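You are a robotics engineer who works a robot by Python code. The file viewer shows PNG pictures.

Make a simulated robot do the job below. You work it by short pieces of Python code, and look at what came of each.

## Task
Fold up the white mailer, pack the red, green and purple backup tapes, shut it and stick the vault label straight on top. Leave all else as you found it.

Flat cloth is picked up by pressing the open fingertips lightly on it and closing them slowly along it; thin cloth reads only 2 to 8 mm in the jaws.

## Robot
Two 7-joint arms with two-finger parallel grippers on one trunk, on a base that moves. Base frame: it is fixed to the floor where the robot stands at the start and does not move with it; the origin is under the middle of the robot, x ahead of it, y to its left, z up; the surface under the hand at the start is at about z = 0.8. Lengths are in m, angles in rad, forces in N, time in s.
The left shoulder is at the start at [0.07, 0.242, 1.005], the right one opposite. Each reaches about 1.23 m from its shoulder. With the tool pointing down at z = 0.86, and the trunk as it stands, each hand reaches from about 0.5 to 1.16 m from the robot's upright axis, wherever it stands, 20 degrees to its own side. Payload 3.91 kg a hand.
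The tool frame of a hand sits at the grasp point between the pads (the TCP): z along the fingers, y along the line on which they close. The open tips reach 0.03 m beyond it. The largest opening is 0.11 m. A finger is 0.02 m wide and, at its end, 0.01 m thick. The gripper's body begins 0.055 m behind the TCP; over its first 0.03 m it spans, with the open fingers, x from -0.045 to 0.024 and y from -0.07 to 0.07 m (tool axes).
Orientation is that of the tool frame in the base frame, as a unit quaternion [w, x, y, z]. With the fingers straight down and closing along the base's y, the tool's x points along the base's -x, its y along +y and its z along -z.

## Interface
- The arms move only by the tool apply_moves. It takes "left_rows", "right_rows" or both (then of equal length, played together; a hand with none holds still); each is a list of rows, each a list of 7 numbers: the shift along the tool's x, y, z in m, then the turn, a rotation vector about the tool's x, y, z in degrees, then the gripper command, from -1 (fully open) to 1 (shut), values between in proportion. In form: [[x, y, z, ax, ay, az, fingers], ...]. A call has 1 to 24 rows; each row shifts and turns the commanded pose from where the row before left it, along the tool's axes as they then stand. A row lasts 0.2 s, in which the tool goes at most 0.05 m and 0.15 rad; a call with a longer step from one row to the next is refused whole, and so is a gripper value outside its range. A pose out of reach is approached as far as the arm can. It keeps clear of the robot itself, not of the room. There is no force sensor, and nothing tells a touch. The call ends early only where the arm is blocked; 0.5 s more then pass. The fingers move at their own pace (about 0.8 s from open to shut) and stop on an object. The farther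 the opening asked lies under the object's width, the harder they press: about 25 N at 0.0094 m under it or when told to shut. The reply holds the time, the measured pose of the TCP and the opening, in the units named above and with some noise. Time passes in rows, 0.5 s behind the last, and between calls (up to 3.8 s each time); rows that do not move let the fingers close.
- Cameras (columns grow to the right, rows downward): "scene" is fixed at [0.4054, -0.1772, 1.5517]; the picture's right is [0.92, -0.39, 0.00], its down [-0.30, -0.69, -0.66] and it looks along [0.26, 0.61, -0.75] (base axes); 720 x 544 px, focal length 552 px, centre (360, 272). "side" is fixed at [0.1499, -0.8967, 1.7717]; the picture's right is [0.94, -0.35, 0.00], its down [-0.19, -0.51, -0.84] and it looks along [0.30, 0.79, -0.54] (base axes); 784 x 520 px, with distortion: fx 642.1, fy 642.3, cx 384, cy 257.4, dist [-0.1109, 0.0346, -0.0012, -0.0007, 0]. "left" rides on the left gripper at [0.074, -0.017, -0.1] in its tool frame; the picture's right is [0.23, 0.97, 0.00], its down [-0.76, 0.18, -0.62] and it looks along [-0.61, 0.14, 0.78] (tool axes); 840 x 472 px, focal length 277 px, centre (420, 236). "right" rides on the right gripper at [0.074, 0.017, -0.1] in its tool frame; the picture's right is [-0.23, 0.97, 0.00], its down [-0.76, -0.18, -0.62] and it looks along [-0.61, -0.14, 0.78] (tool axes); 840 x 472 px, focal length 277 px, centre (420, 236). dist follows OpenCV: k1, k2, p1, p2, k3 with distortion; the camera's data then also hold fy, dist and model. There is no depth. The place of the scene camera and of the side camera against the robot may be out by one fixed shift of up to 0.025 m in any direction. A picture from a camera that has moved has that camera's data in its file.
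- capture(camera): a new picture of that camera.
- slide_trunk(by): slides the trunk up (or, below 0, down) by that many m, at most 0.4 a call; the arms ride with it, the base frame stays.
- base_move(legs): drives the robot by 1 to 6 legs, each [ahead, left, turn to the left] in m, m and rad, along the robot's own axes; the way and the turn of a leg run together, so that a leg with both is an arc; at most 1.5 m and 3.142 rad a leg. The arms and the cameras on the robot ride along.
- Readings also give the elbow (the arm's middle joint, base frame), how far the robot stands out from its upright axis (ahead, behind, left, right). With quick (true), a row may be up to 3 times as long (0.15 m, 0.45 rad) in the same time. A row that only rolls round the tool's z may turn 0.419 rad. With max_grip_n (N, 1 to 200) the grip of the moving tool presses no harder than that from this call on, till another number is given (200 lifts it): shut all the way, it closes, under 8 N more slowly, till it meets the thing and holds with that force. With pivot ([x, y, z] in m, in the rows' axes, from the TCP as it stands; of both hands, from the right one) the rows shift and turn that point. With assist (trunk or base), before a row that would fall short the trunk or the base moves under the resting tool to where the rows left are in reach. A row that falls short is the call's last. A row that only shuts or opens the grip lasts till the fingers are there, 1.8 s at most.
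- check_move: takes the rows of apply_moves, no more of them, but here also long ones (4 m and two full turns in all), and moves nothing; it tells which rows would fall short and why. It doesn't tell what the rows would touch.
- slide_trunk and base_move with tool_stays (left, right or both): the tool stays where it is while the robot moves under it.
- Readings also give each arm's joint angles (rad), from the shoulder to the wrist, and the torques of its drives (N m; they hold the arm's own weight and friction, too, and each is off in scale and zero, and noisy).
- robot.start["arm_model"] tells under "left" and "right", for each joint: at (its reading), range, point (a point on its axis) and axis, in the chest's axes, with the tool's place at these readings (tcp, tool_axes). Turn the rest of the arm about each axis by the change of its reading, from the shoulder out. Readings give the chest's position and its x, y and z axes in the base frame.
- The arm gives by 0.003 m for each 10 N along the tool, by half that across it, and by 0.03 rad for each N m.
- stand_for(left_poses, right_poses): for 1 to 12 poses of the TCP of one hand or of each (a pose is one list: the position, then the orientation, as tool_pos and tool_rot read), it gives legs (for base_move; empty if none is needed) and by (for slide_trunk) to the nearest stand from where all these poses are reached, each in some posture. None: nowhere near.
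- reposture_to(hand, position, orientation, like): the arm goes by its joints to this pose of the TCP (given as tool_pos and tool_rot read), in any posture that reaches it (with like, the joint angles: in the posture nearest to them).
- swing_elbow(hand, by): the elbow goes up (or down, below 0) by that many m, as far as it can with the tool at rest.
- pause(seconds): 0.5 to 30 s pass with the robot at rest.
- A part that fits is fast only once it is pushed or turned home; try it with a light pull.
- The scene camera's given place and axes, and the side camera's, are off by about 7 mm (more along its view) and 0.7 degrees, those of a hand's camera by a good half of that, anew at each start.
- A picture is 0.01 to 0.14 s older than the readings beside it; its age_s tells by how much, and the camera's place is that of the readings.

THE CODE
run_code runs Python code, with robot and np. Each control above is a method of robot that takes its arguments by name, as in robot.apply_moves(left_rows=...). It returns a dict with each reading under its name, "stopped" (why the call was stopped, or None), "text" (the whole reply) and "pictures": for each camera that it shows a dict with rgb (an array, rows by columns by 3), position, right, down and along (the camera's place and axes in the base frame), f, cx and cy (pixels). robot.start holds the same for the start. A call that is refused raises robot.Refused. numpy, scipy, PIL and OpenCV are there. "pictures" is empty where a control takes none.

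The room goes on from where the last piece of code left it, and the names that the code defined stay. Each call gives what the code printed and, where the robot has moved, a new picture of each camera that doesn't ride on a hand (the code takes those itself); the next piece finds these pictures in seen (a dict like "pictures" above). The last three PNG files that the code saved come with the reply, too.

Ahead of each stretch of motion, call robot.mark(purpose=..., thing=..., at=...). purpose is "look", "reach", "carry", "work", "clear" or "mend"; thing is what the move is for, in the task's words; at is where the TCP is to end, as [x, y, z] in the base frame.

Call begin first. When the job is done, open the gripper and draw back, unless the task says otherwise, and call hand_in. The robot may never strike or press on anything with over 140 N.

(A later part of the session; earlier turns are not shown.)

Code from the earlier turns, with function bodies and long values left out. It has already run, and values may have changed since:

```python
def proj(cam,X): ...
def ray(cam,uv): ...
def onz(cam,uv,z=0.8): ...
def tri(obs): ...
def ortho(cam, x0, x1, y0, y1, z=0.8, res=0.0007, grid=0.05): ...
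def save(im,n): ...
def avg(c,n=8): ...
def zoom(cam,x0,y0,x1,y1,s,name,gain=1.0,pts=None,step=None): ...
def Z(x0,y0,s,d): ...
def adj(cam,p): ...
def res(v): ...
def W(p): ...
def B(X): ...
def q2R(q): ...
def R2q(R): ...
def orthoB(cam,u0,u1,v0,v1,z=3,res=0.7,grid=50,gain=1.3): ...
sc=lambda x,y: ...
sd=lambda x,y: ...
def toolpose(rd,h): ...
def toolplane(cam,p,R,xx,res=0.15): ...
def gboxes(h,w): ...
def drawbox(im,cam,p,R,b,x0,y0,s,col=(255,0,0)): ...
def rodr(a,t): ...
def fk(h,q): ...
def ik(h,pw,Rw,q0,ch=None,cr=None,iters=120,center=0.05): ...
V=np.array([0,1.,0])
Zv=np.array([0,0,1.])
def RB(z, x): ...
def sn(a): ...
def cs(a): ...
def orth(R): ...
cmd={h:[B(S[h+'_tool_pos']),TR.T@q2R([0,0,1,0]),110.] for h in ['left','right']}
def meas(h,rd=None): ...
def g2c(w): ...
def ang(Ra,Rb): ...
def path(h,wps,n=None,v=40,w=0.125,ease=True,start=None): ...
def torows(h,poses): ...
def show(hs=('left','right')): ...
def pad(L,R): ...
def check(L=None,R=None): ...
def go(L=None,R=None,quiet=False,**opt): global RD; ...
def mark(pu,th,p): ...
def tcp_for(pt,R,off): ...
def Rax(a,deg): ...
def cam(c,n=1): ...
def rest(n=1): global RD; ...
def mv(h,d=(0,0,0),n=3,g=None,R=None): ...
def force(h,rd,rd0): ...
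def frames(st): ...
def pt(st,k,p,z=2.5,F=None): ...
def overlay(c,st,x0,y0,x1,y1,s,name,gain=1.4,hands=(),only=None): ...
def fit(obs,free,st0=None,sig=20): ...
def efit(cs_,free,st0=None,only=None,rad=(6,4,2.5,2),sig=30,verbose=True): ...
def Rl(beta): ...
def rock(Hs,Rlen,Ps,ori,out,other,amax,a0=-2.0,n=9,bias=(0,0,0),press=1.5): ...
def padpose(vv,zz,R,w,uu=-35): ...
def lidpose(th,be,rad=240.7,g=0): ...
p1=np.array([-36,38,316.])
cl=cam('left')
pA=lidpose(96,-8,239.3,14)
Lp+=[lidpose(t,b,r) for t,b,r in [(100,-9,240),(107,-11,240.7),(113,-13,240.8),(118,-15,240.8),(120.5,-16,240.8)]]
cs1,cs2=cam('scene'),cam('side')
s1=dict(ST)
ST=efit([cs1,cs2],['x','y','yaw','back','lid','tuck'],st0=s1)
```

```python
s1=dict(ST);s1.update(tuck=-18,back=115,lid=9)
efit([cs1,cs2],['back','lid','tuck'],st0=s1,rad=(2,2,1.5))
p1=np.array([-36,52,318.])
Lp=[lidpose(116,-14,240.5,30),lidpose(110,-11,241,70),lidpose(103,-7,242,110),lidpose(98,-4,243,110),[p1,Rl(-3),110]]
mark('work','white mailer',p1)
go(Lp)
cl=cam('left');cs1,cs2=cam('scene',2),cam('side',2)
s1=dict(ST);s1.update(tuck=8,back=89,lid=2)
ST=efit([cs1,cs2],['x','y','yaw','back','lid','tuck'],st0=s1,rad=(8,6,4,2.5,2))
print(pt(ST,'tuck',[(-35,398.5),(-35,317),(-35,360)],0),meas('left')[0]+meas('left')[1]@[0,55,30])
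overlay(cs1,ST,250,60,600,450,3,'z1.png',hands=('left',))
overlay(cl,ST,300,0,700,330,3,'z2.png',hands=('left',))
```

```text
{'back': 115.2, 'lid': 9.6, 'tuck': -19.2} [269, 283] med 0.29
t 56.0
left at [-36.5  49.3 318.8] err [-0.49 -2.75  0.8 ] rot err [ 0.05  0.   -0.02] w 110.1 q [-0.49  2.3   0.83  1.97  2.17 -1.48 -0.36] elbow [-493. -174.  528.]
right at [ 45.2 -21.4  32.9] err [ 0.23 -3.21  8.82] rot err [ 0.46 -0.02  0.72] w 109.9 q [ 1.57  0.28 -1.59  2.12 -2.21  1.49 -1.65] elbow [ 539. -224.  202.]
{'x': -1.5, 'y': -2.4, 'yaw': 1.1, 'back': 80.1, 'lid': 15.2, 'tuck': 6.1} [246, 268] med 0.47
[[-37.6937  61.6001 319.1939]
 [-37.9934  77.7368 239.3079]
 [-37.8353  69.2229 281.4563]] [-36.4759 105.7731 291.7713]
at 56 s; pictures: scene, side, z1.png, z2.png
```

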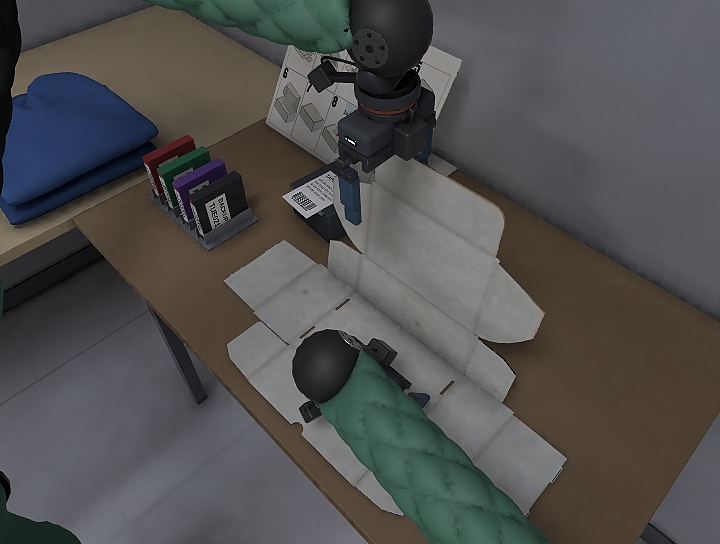

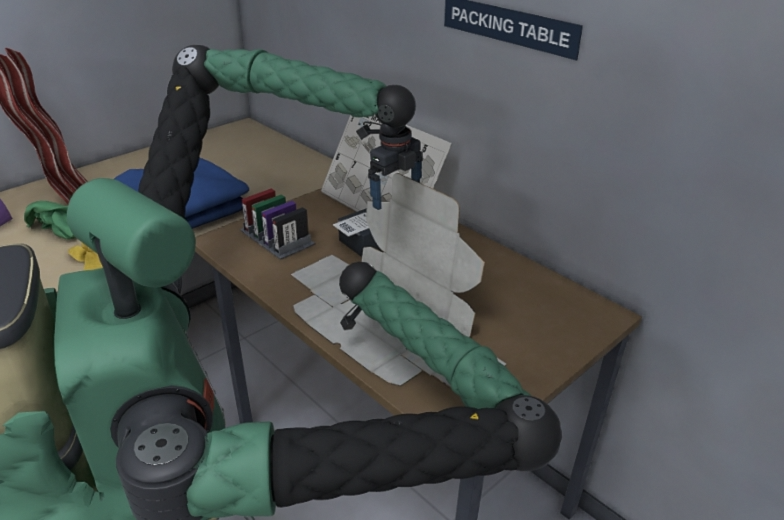

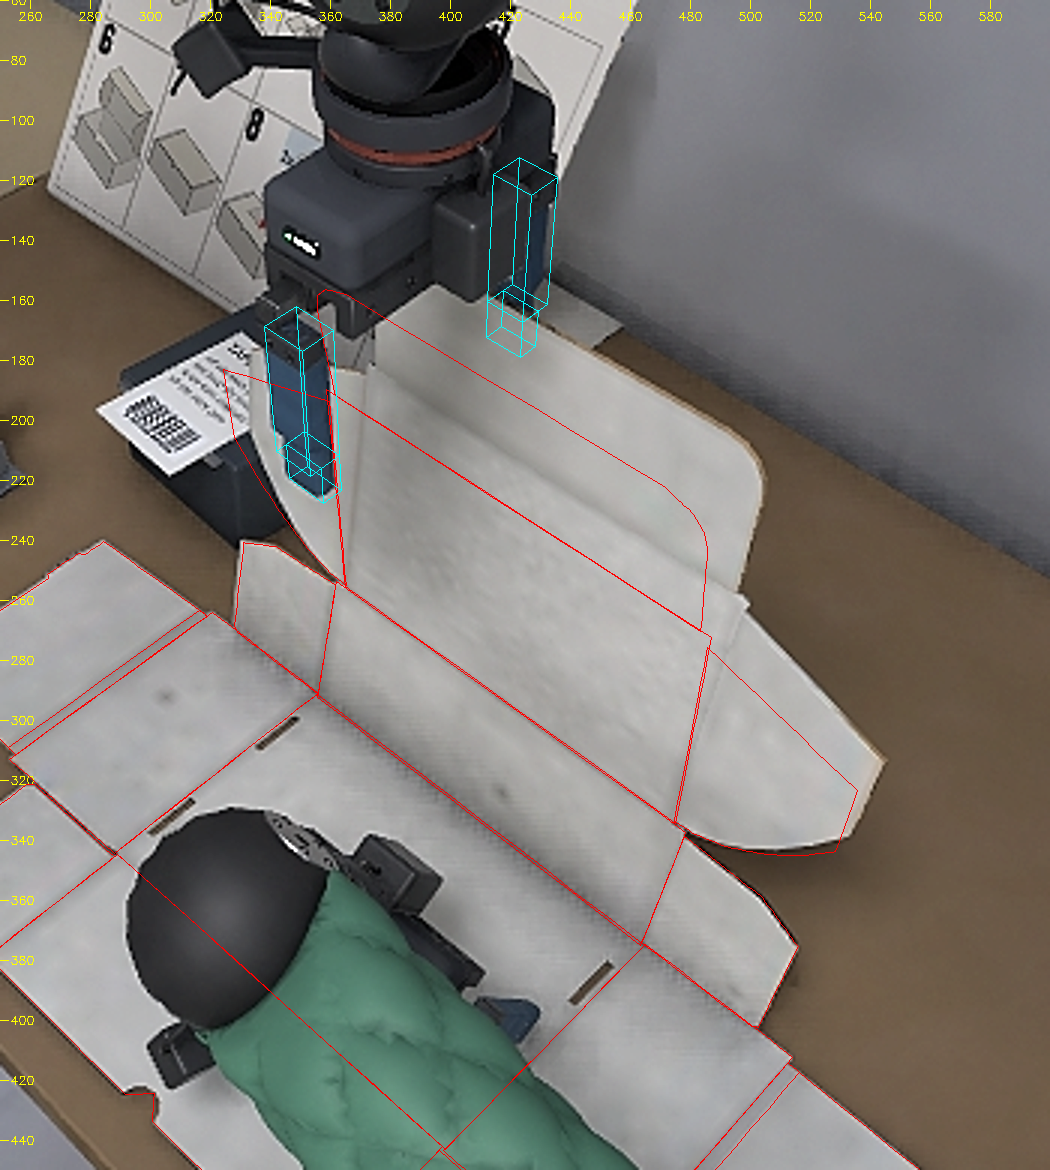

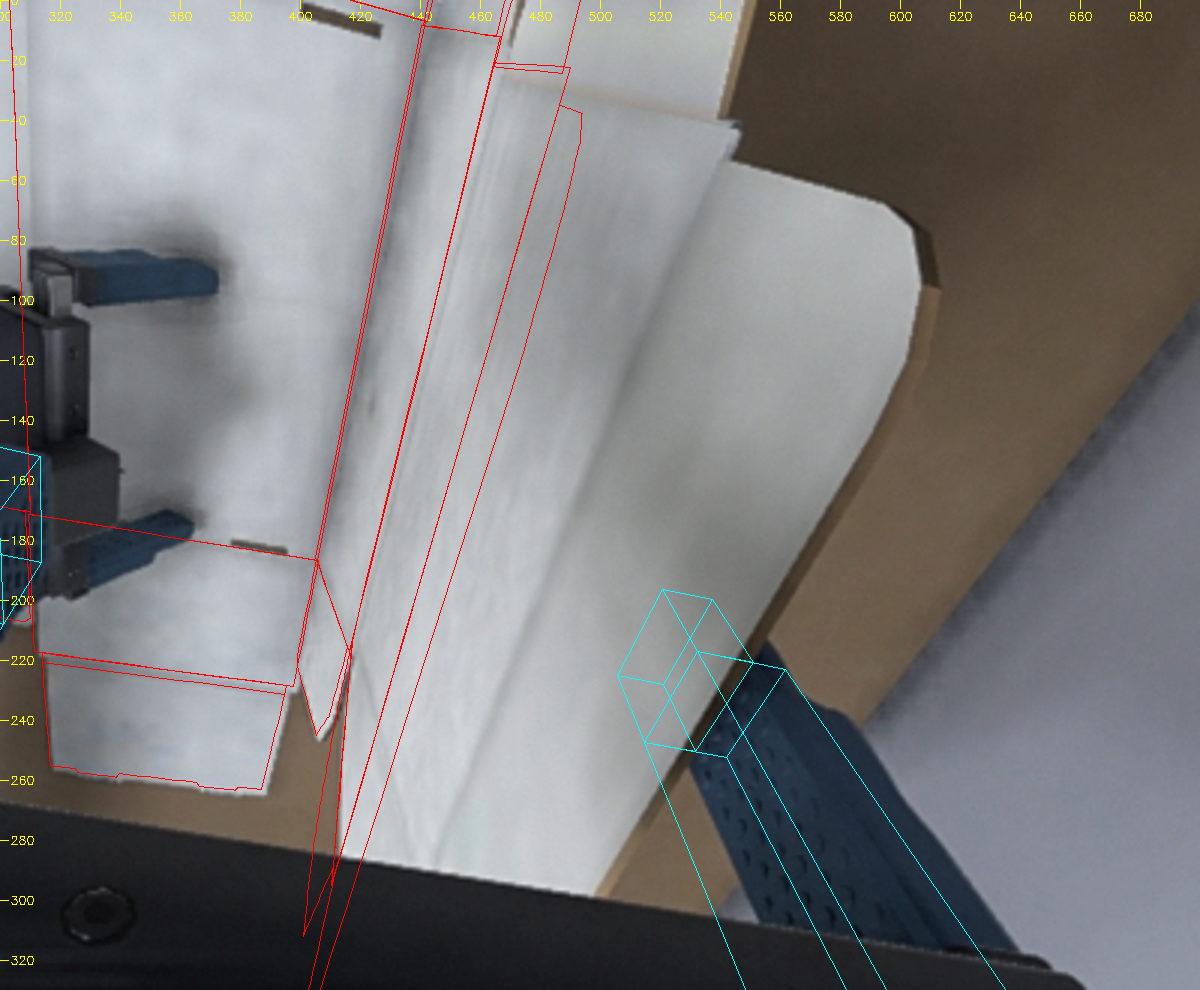

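```python
s1=dict(ST);s1.update(tuck=4,back=80,lid=4.5)
ST=efit([cs1,cs2],['back','lid','tuck'],st0=s1)
print(pt(ST,'tuck',[(-35,398.5),(-35,317),(-35,360)],0))
p1=np.array([-36,82,325.])
mark('clear','white mailer',p1)
go(path('left',[(p1,)],n=3))
cl=cam('left');cs1,cs2=cam('scene',2),cam('side',2)
best=None
for b in (80,75):
    s1=dict(ST);s1.update(back=b)
    s2=efit([cs1,cs2],['back','lid','tuck'],st0=s1,rad=(8,6,4,2.5,2))
ST=s2
print(pt(ST,'tuck',[(-35,398.5),(-35,317),(-35,360)],0),meas('left')[0]+meas('left')[1]@[0,55,30])
overlay(cs1,ST,250,60,600,450,3,'z1.png',hands=('left',))
overlay(cl,ST,300,0,700,330,3,'z2.png',hands=('left',))
```

```text
{'back': 80.9, 'lid': 3.2, 'tuck': 8.0} [287, 313] med 0.46
[[-38.4551 102.5933 320.5747]
 [-38.5106 105.5797 239.1295]
 [-38.4813 104.0041 282.1006]]
t 57.2
left at [-36.7  79.9 326.6] err [-0.67 -2.09  1.6 ] rot err [ 0.05  0.   -0.02] w 110.1 q [-0.51  2.32  0.82  1.9   2.17 -1.48 -0.4 ] elbow [-484. -169.  530.]
right at [ 45.2 -21.4  32.9] err [ 0.23 -3.21  8.82] rot err [ 0.46 -0.02  0.72] w 109.9 q [ 1.57  0.28 -1.59  2.12 -2.21  1.49 -1.65] elbow [ 539. -224.  202.]
{'back': 75.9, 'lid': 2.4, 'tuck': 8.9} [295, 310] med 0.47
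{'back': 75.9, 'lid': 2.4, 'tuck': 8.9} [295, 310] med 0.47
[[-39.0025 132.0591 316.5315]
 [-38.929  128.1062 235.1274]
 [-38.9678 130.1918 278.0768]] [-36.6486 136.431  299.5713]
at 57 s; pictures: scene, side, z1.png, z2.png
```

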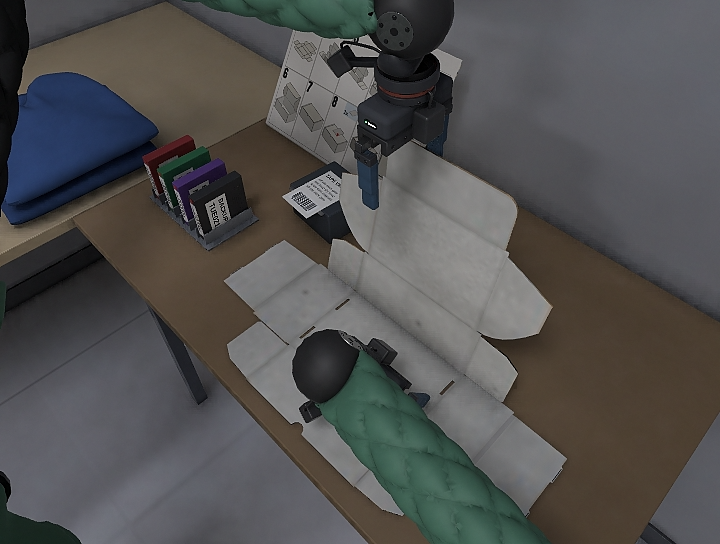

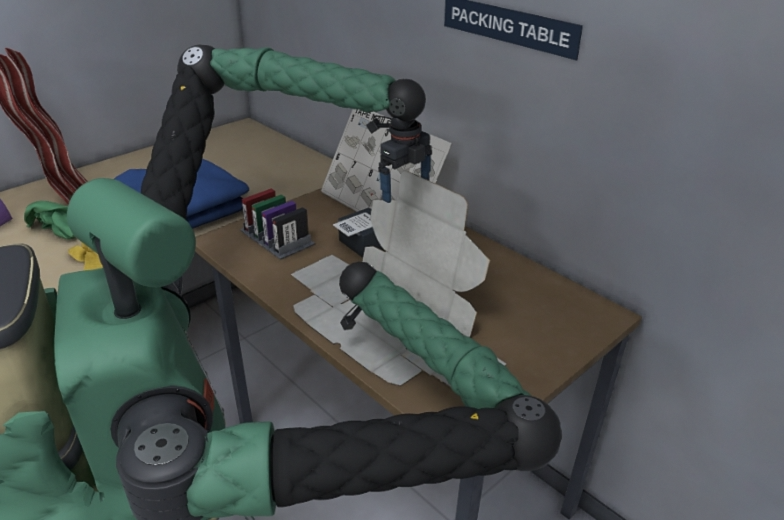

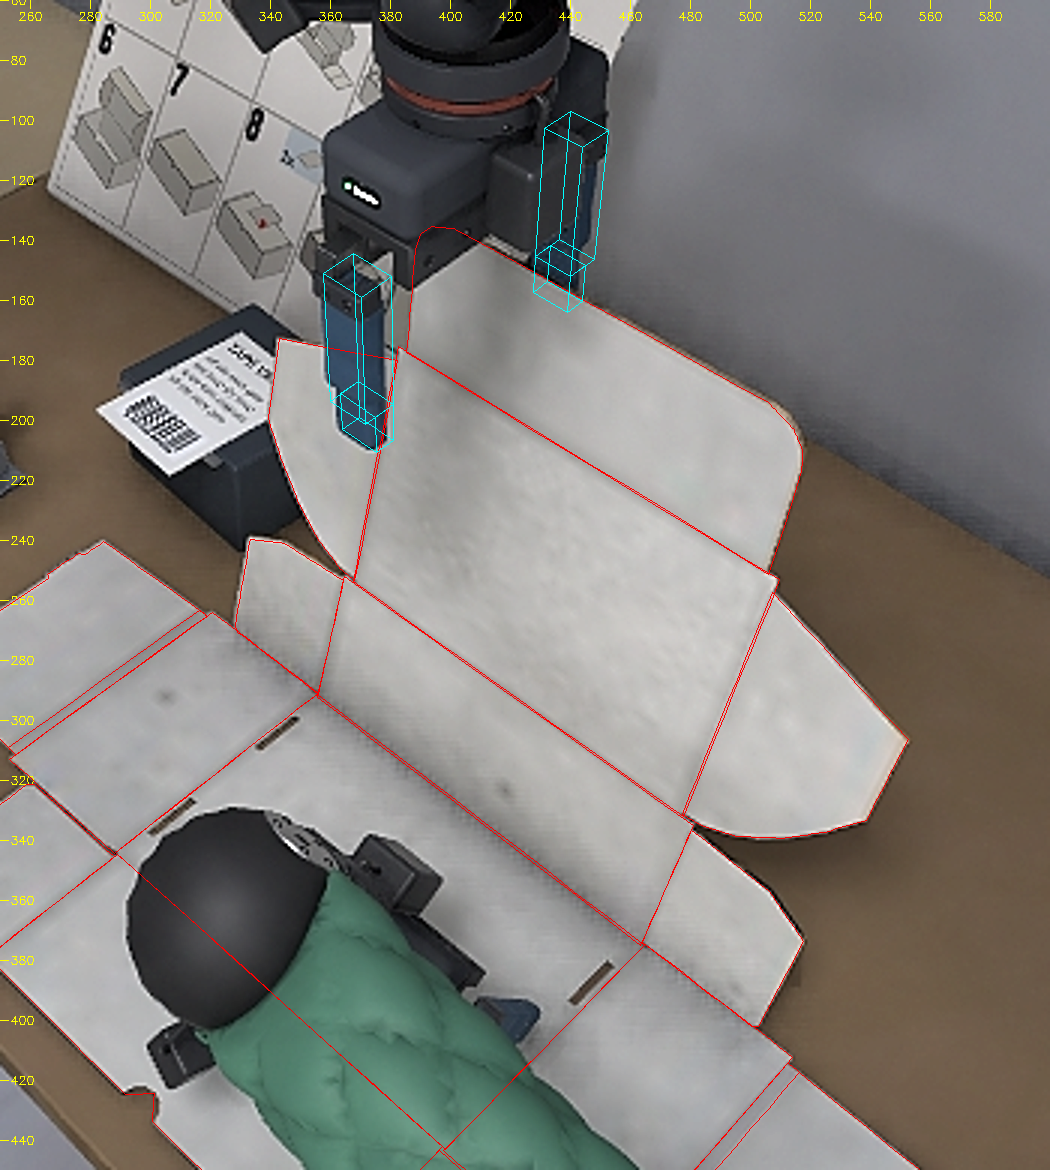

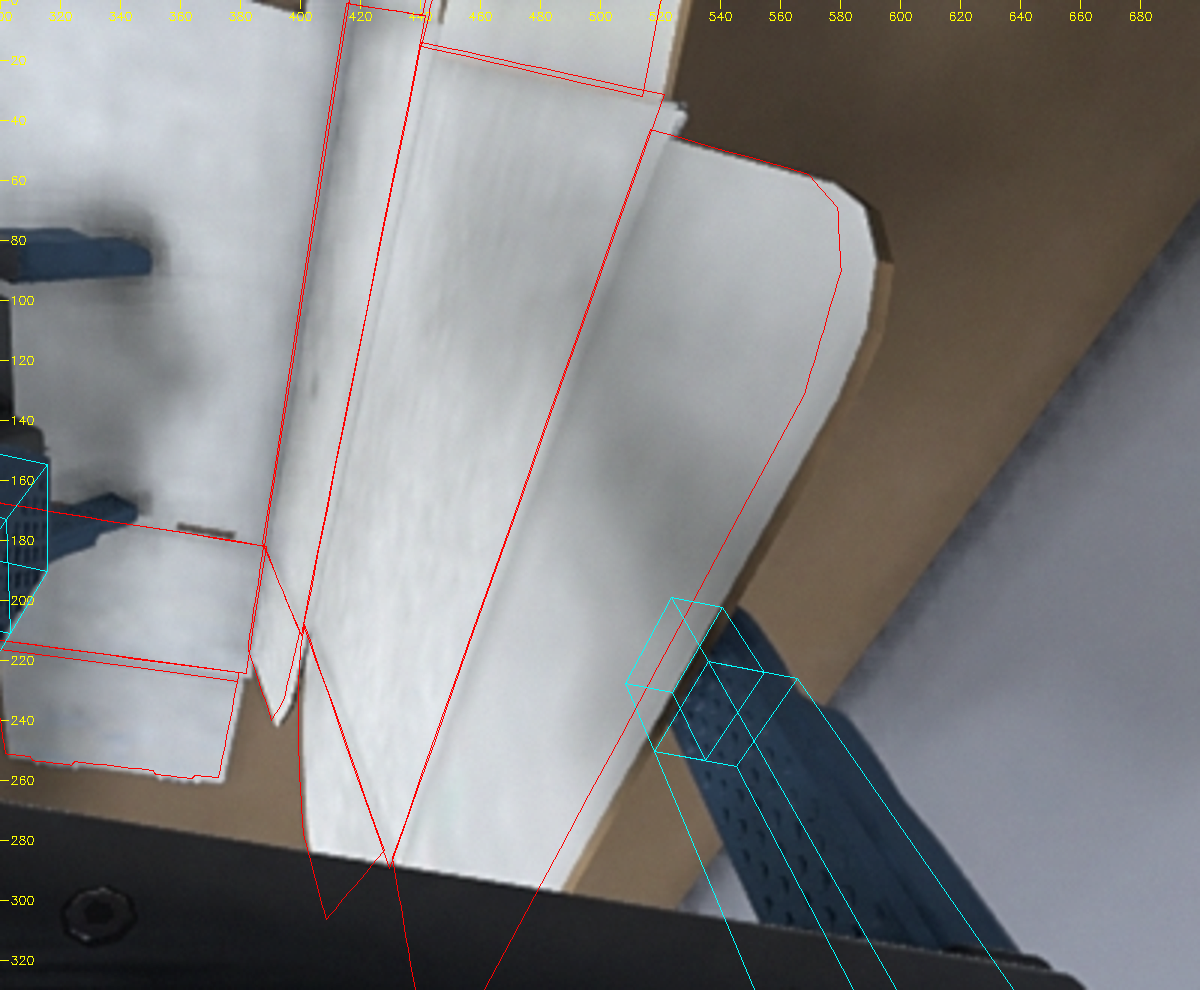

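```python
p1=np.array([-36,155,300.])
mark('work','white mailer',p1)
go(path('left',[(p1,)],n=5))
cl=cam('left');cs1,cs2=cam('scene',2),cam('side',2)
def best(cs_,free,cands,st0=None,**kw):
    out=[]
    for c in cands:
        s=dict(st0 or ST);s.update(c);out.append(efit(cs_,free,st0=s,**kw))
    return out
o=best([cs1,cs2],['back','lid','tuck'],[dict(back=b,lid=1.5) for b in (74,70,66,62)])
zoom(cs1,250,60,600,450,3,'z1.png',1.4)
zoom(cl,300,0,700,330,3,'z2.png',1.4)
```

```text
t 58.5
left at [-35.8 152.9 302.5] err [ 0.2  -2.12  2.5 ] rot err [ 0.05  0.   -0.02] w 110.1 q [-0.61  2.35  0.82  1.76  2.13 -1.46 -0.5 ] elbow [-460. -136.  519.]
right at [ 45.2 -21.4  32.9] err [ 0.23 -3.21  8.82] rot err [ 0.46 -0.02  0.72] w 109.9 q [ 1.57  0.28 -1.59  2.12 -2.21  1.49 -1.65] elbow [ 539. -224.  202.]
{'back': 61.5, 'lid': 12.7, 'tuck': 25.8} [260, 283] med 0.5
{'back': 62.6, 'lid': 1.8, 'tuck': 10.0} [311, 327] med 0.25
{'back': 62.6, 'lid': 1.8, 'tuck': 10.0} [311, 327] med 0.26
{'back': 62.6, 'lid': 1.8, 'tuck': 10.0} [311, 327] med 0.26
at 59 s; pictures: scene, side, z1.png, z2.png
```

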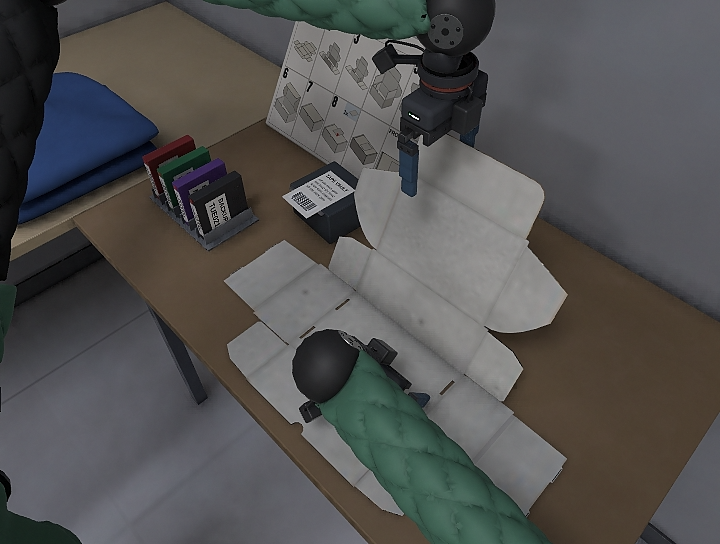

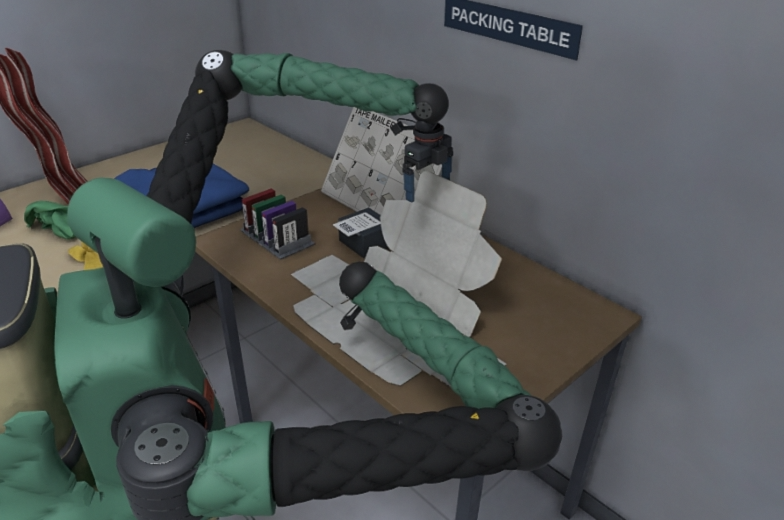

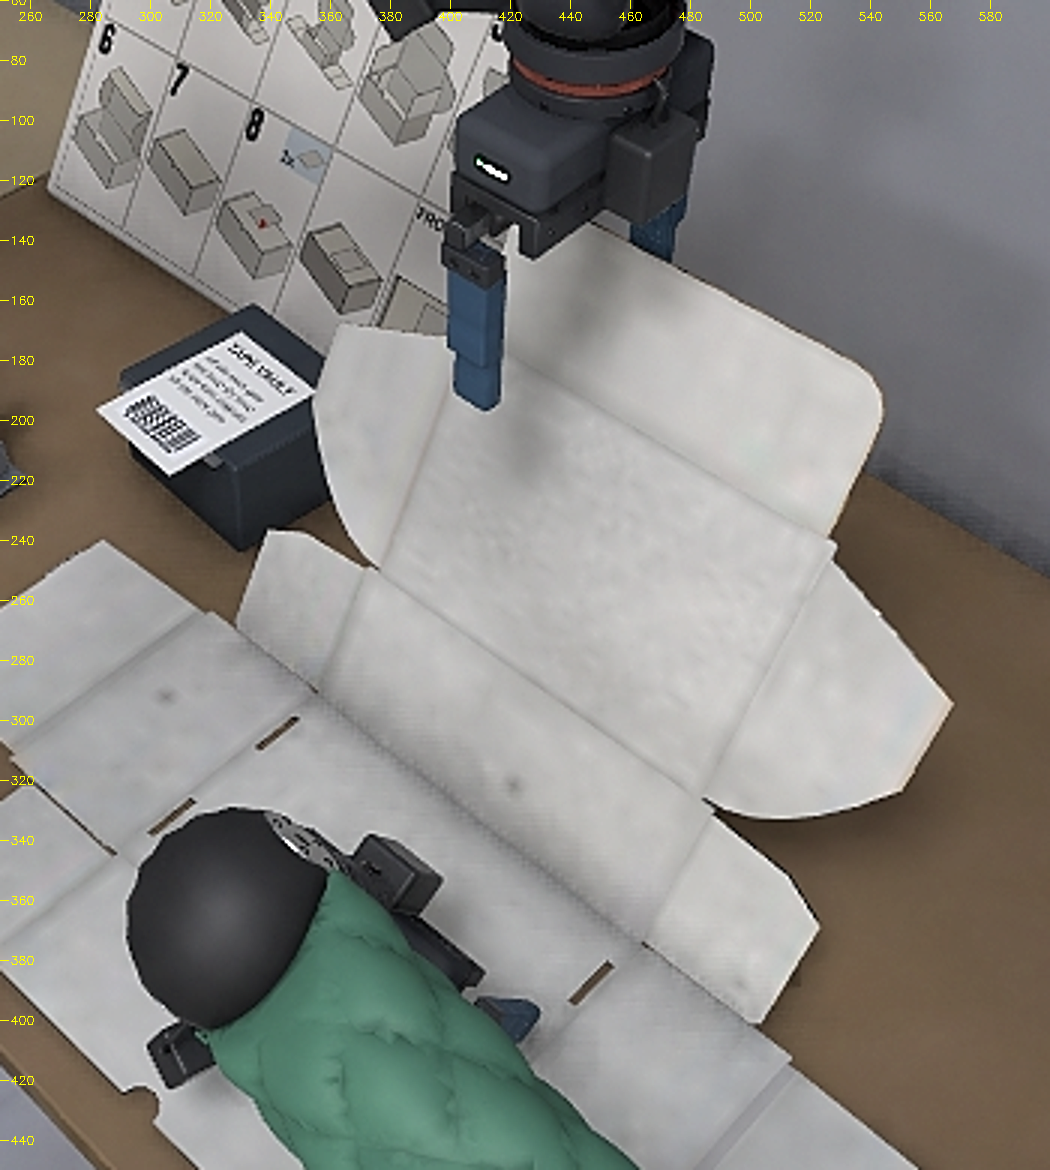

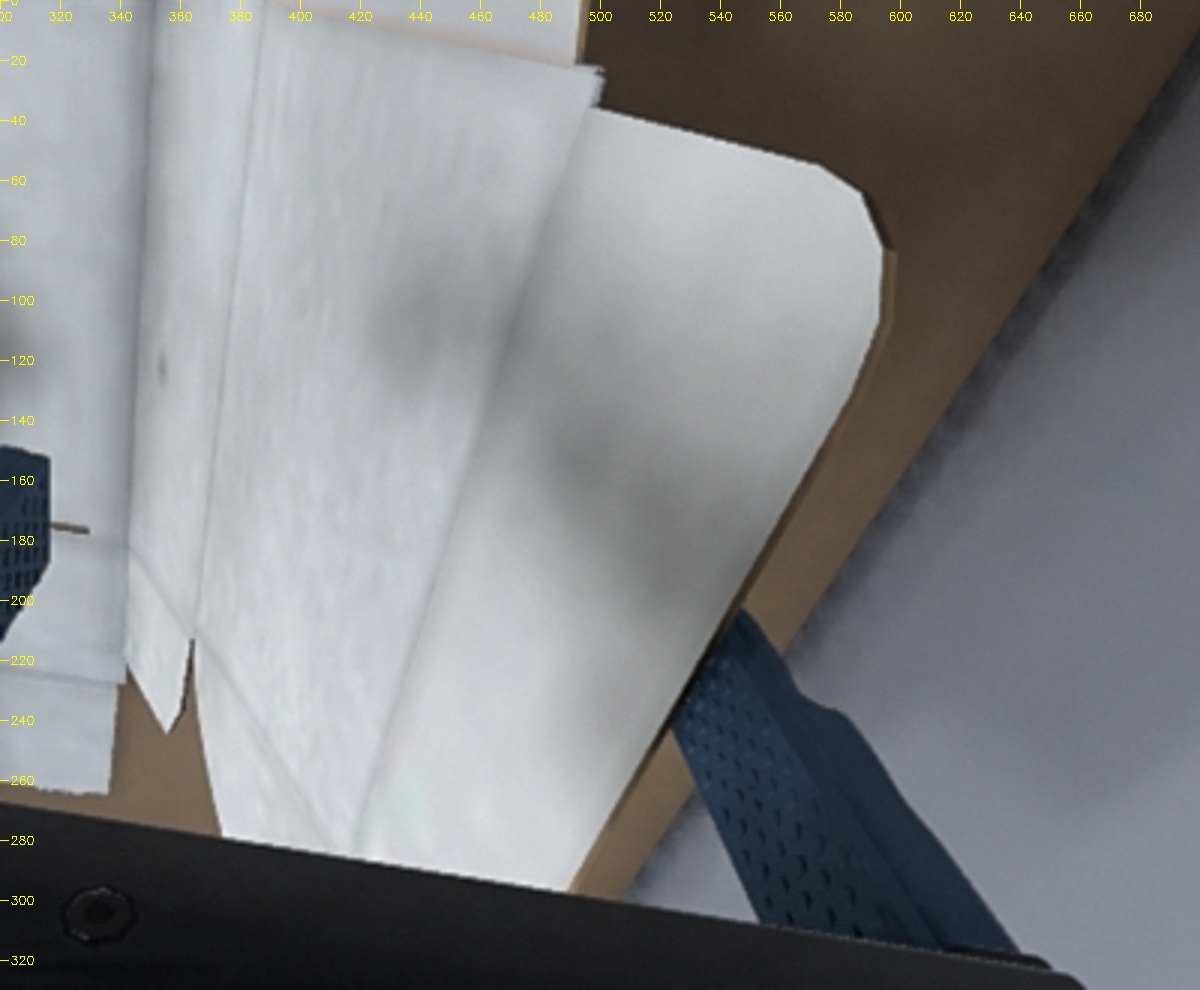

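```python
ST=o[-1]
p1=np.array([-36,238,243.])
mark('work','white mailer',p1)
go(path('left',[((-36,200,275),),(p1,)],n=7))
cl=cam('left');cs1,cs2=cam('scene',2),cam('side',2)
o=best([cs1,cs2],['back','lid','tuck'],[dict(back=b,lid=1.5) for b in (60,55,50,45)])
zoom(cs1,250,60,620,450,3,'z1.png',1.4)
zoom(cl,200,0,700,330,3,'z2.png',1.4)
```

```text
t 60.3
left at [-36.6 235.2 245.4] err [-0.64 -2.79  2.4 ] rot err [ 0.21 -0.03  0.04] w 110.1 q [-0.74  2.39  0.79  1.61  2.09 -1.39 -0.6 ] elbow [-429.  -97.  491.]
right at [ 45.2 -21.4  32.9] err [ 0.23 -3.21  8.82] rot err [ 0.46 -0.02  0.72] w 109.9 q [ 1.57  0.28 -1.59  2.13 -2.21  1.49 -1.65] elbow [ 539. -225.  202.]
{'back': 45.2, 'lid': 18.0, 'tuck': 9.6} [273, 267] med 0.5
{'back': 46.5, 'lid': -1.9, 'tuck': 14.3} [317, 310] med 0.27
{'back': 46.5, 'lid': -1.9, 'tuck': 14.4} [316, 310] med 0.26
{'back': 46.5, 'lid': -1.8, 'tuck': 14.1} [316, 310] med 0.28
at 60 s; pictures: scene, side, z1.png, z2.png
```

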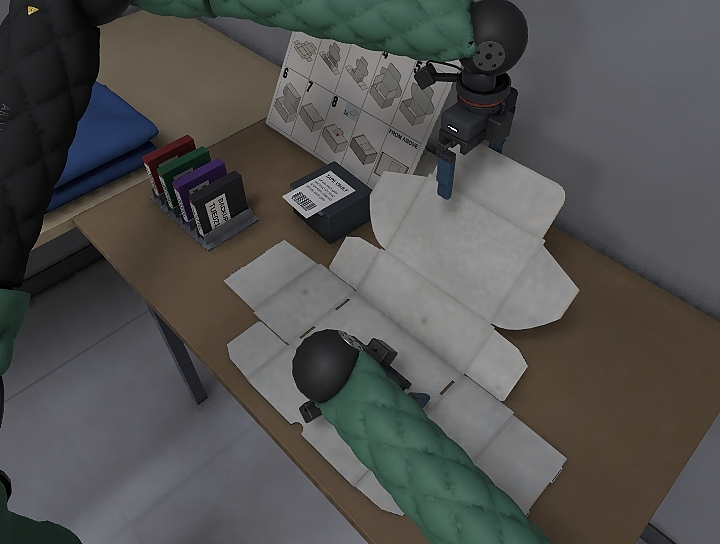

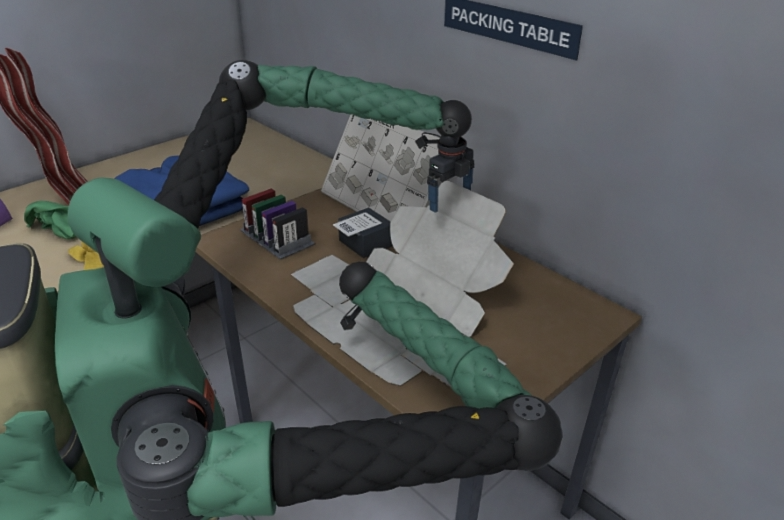

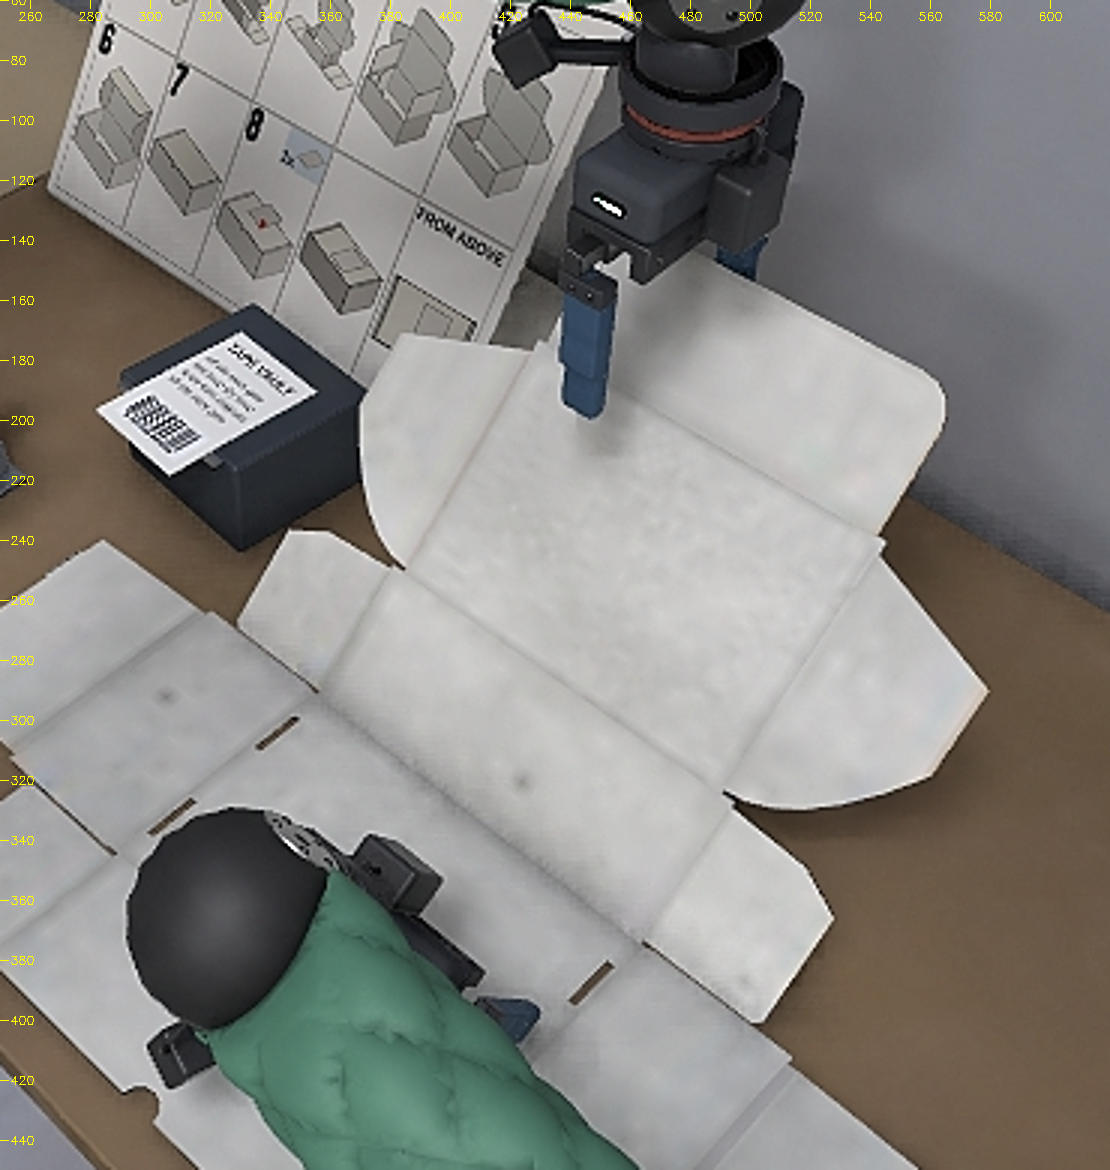

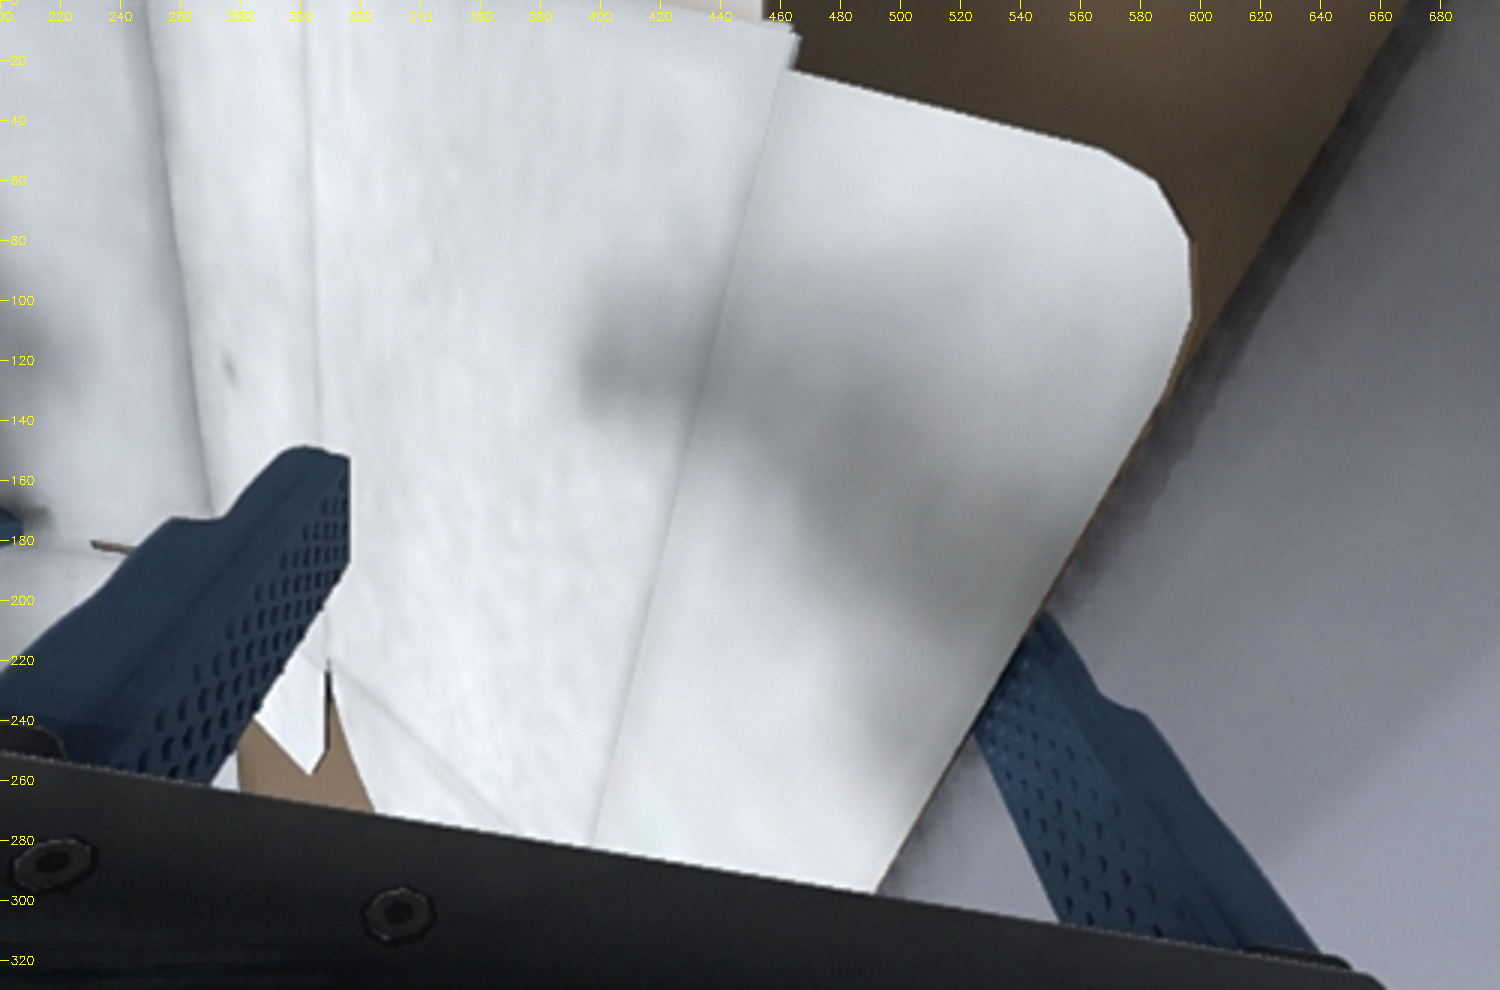

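```python
ST=o[-1]
p1=np.array([-70,200,330.])
mark('clear','white mailer',p1)
go(path('left',[((-38,252,250),),((-45,250,295),),(p1,)],n=7))
fr=[cam('scene') for i in range(4)]
save(np.hstack([zoom(f,330,120,620,420,1.6,None,1.3) for f in fr]),'z2.png')
cs1,cs2=cam('scene',2),cam('side',2)
zoom(cs1,250,60,620,450,3,'z1.png',1.4)
```

```text
t 62.1
left at [-70.  197.7 332.8] err [ 0.04 -2.34  2.8 ] rot err [ 0.37 -0.06  0.04] w 110.0 q [-0.62  2.34  0.82  1.64  2.12 -1.52 -0.61] elbow [-463. -132.  512.]
right at [ 45.2 -21.4  32.9] err [ 0.23 -3.21  8.82] rot err [ 0.46 -0.02  0.72] w 109.9 q [ 1.57  0.28 -1.59  2.12 -2.21  1.49 -1.65] elbow [ 538. -225.  202.]
at 62 s; pictures: scene, side, z2.png, z1.png
```

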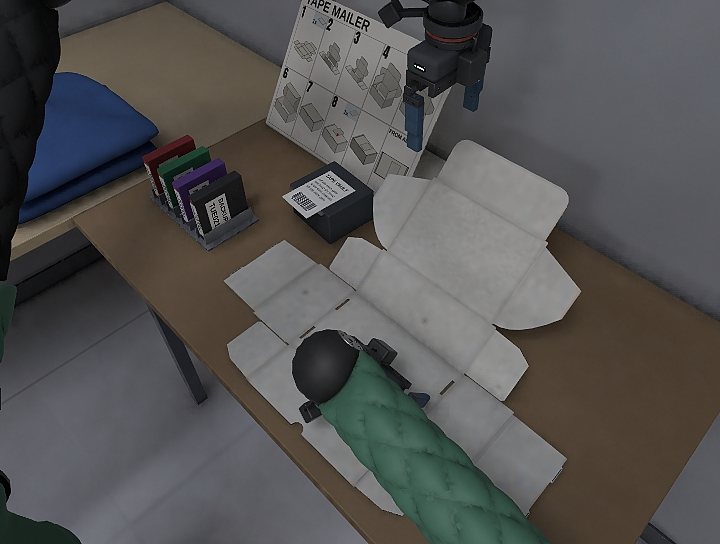

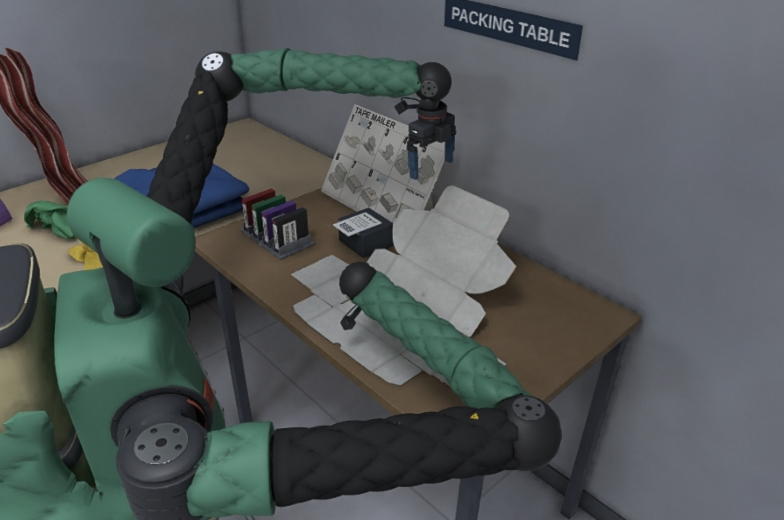

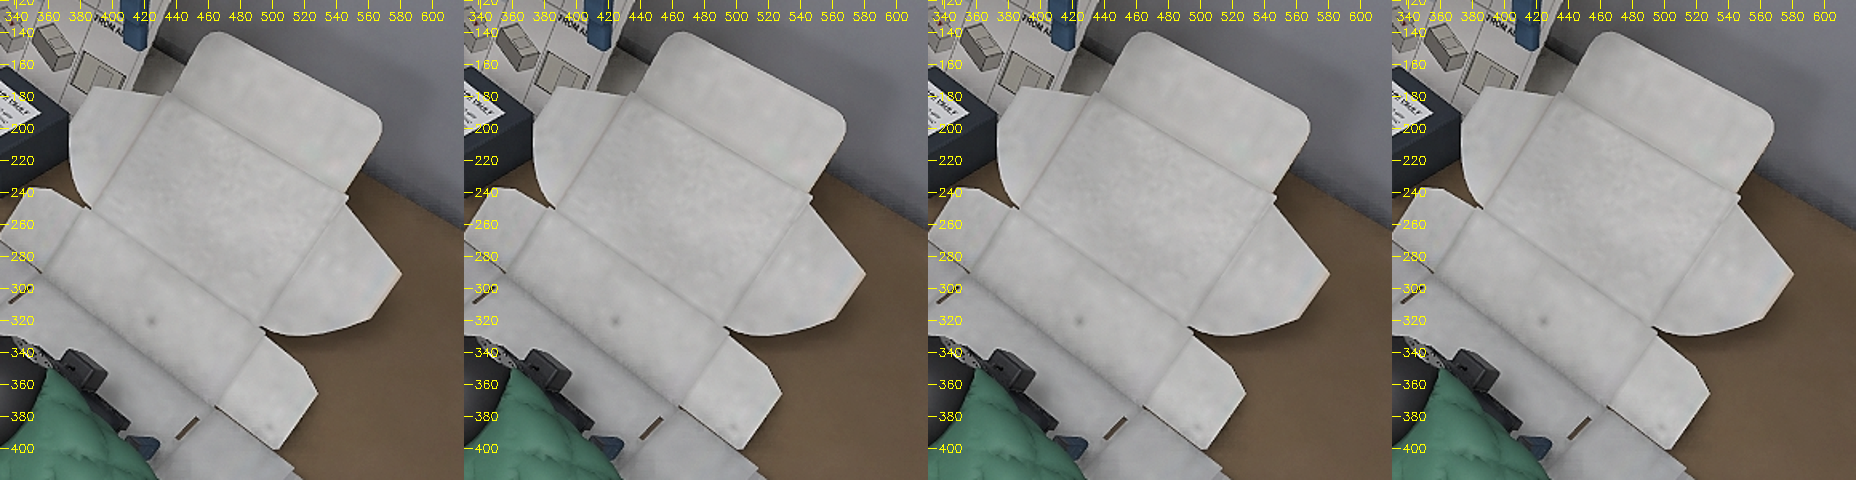

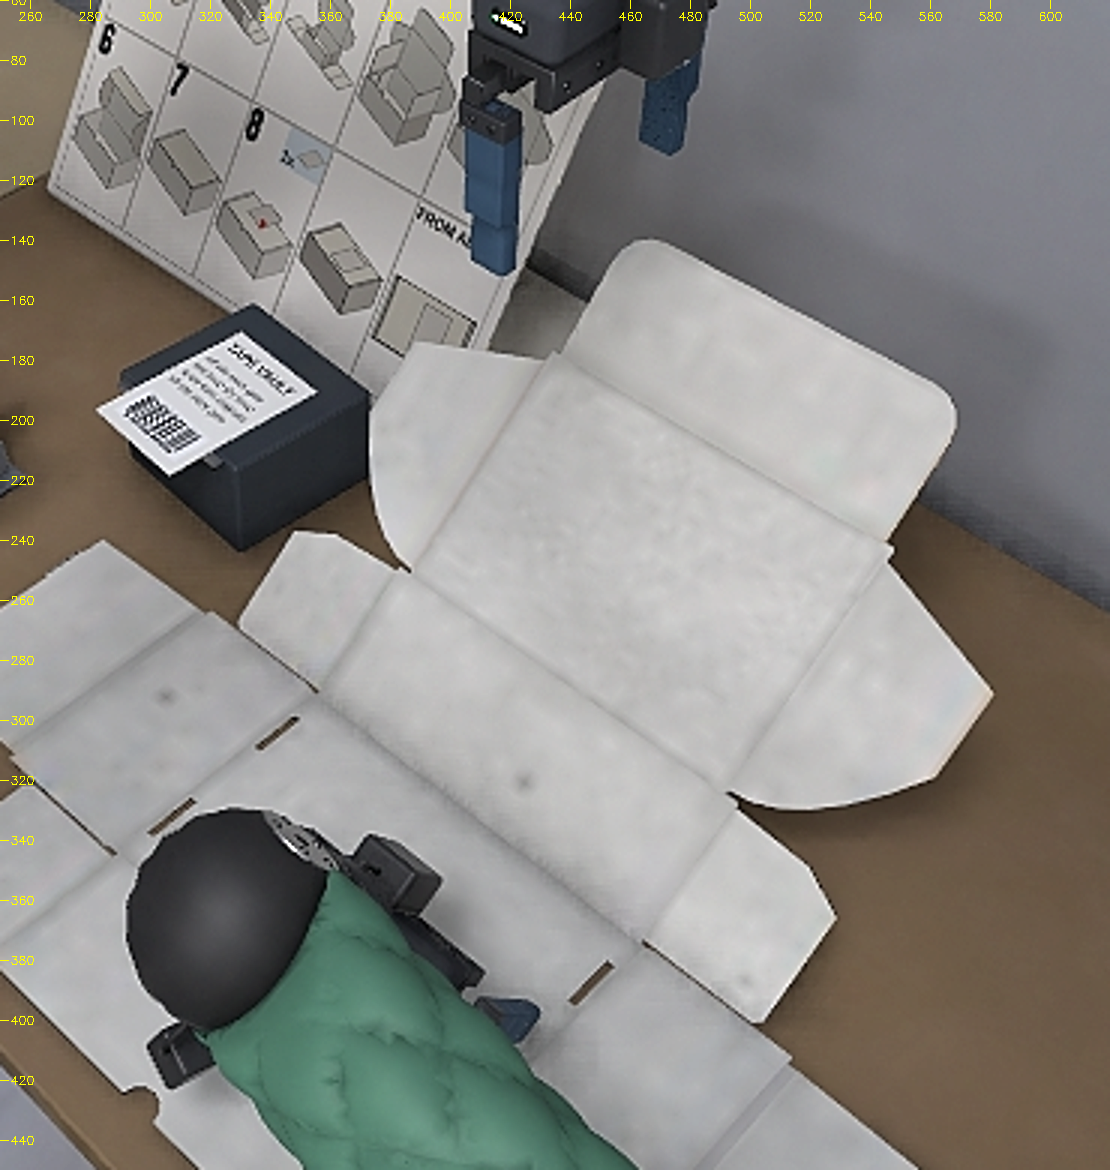

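```python
cs1,cs2=cam('scene',3),cam('side',3)
s1=dict(ST);s1.update(back=44,lid=-2,tuck=12)
ST=efit([cs1,cs2],['x','y','yaw','back','lid','tuck'],st0=s1)
efit([cs1,cs2],['back','lid','tuck','dR','dL','eBR','eBL'])
overlay(cs1,ST,300,110,620,420,4,'z1.png')
```

```text
{'x': -1.5, 'y': -2.2, 'yaw': 1.1, 'back': 42.7, 'lid': -4.2, 'tuck': 11.6} [326, 328] med 0.31
{'back': 41.7, 'lid': -3.4, 'tuck': 14.6, 'dR': 0.8, 'dL': 2.1, 'eBR': -1.3, 'eBL': 1.6} [323, 325] med 0.26
at 62 s; pictures: z1.png
```

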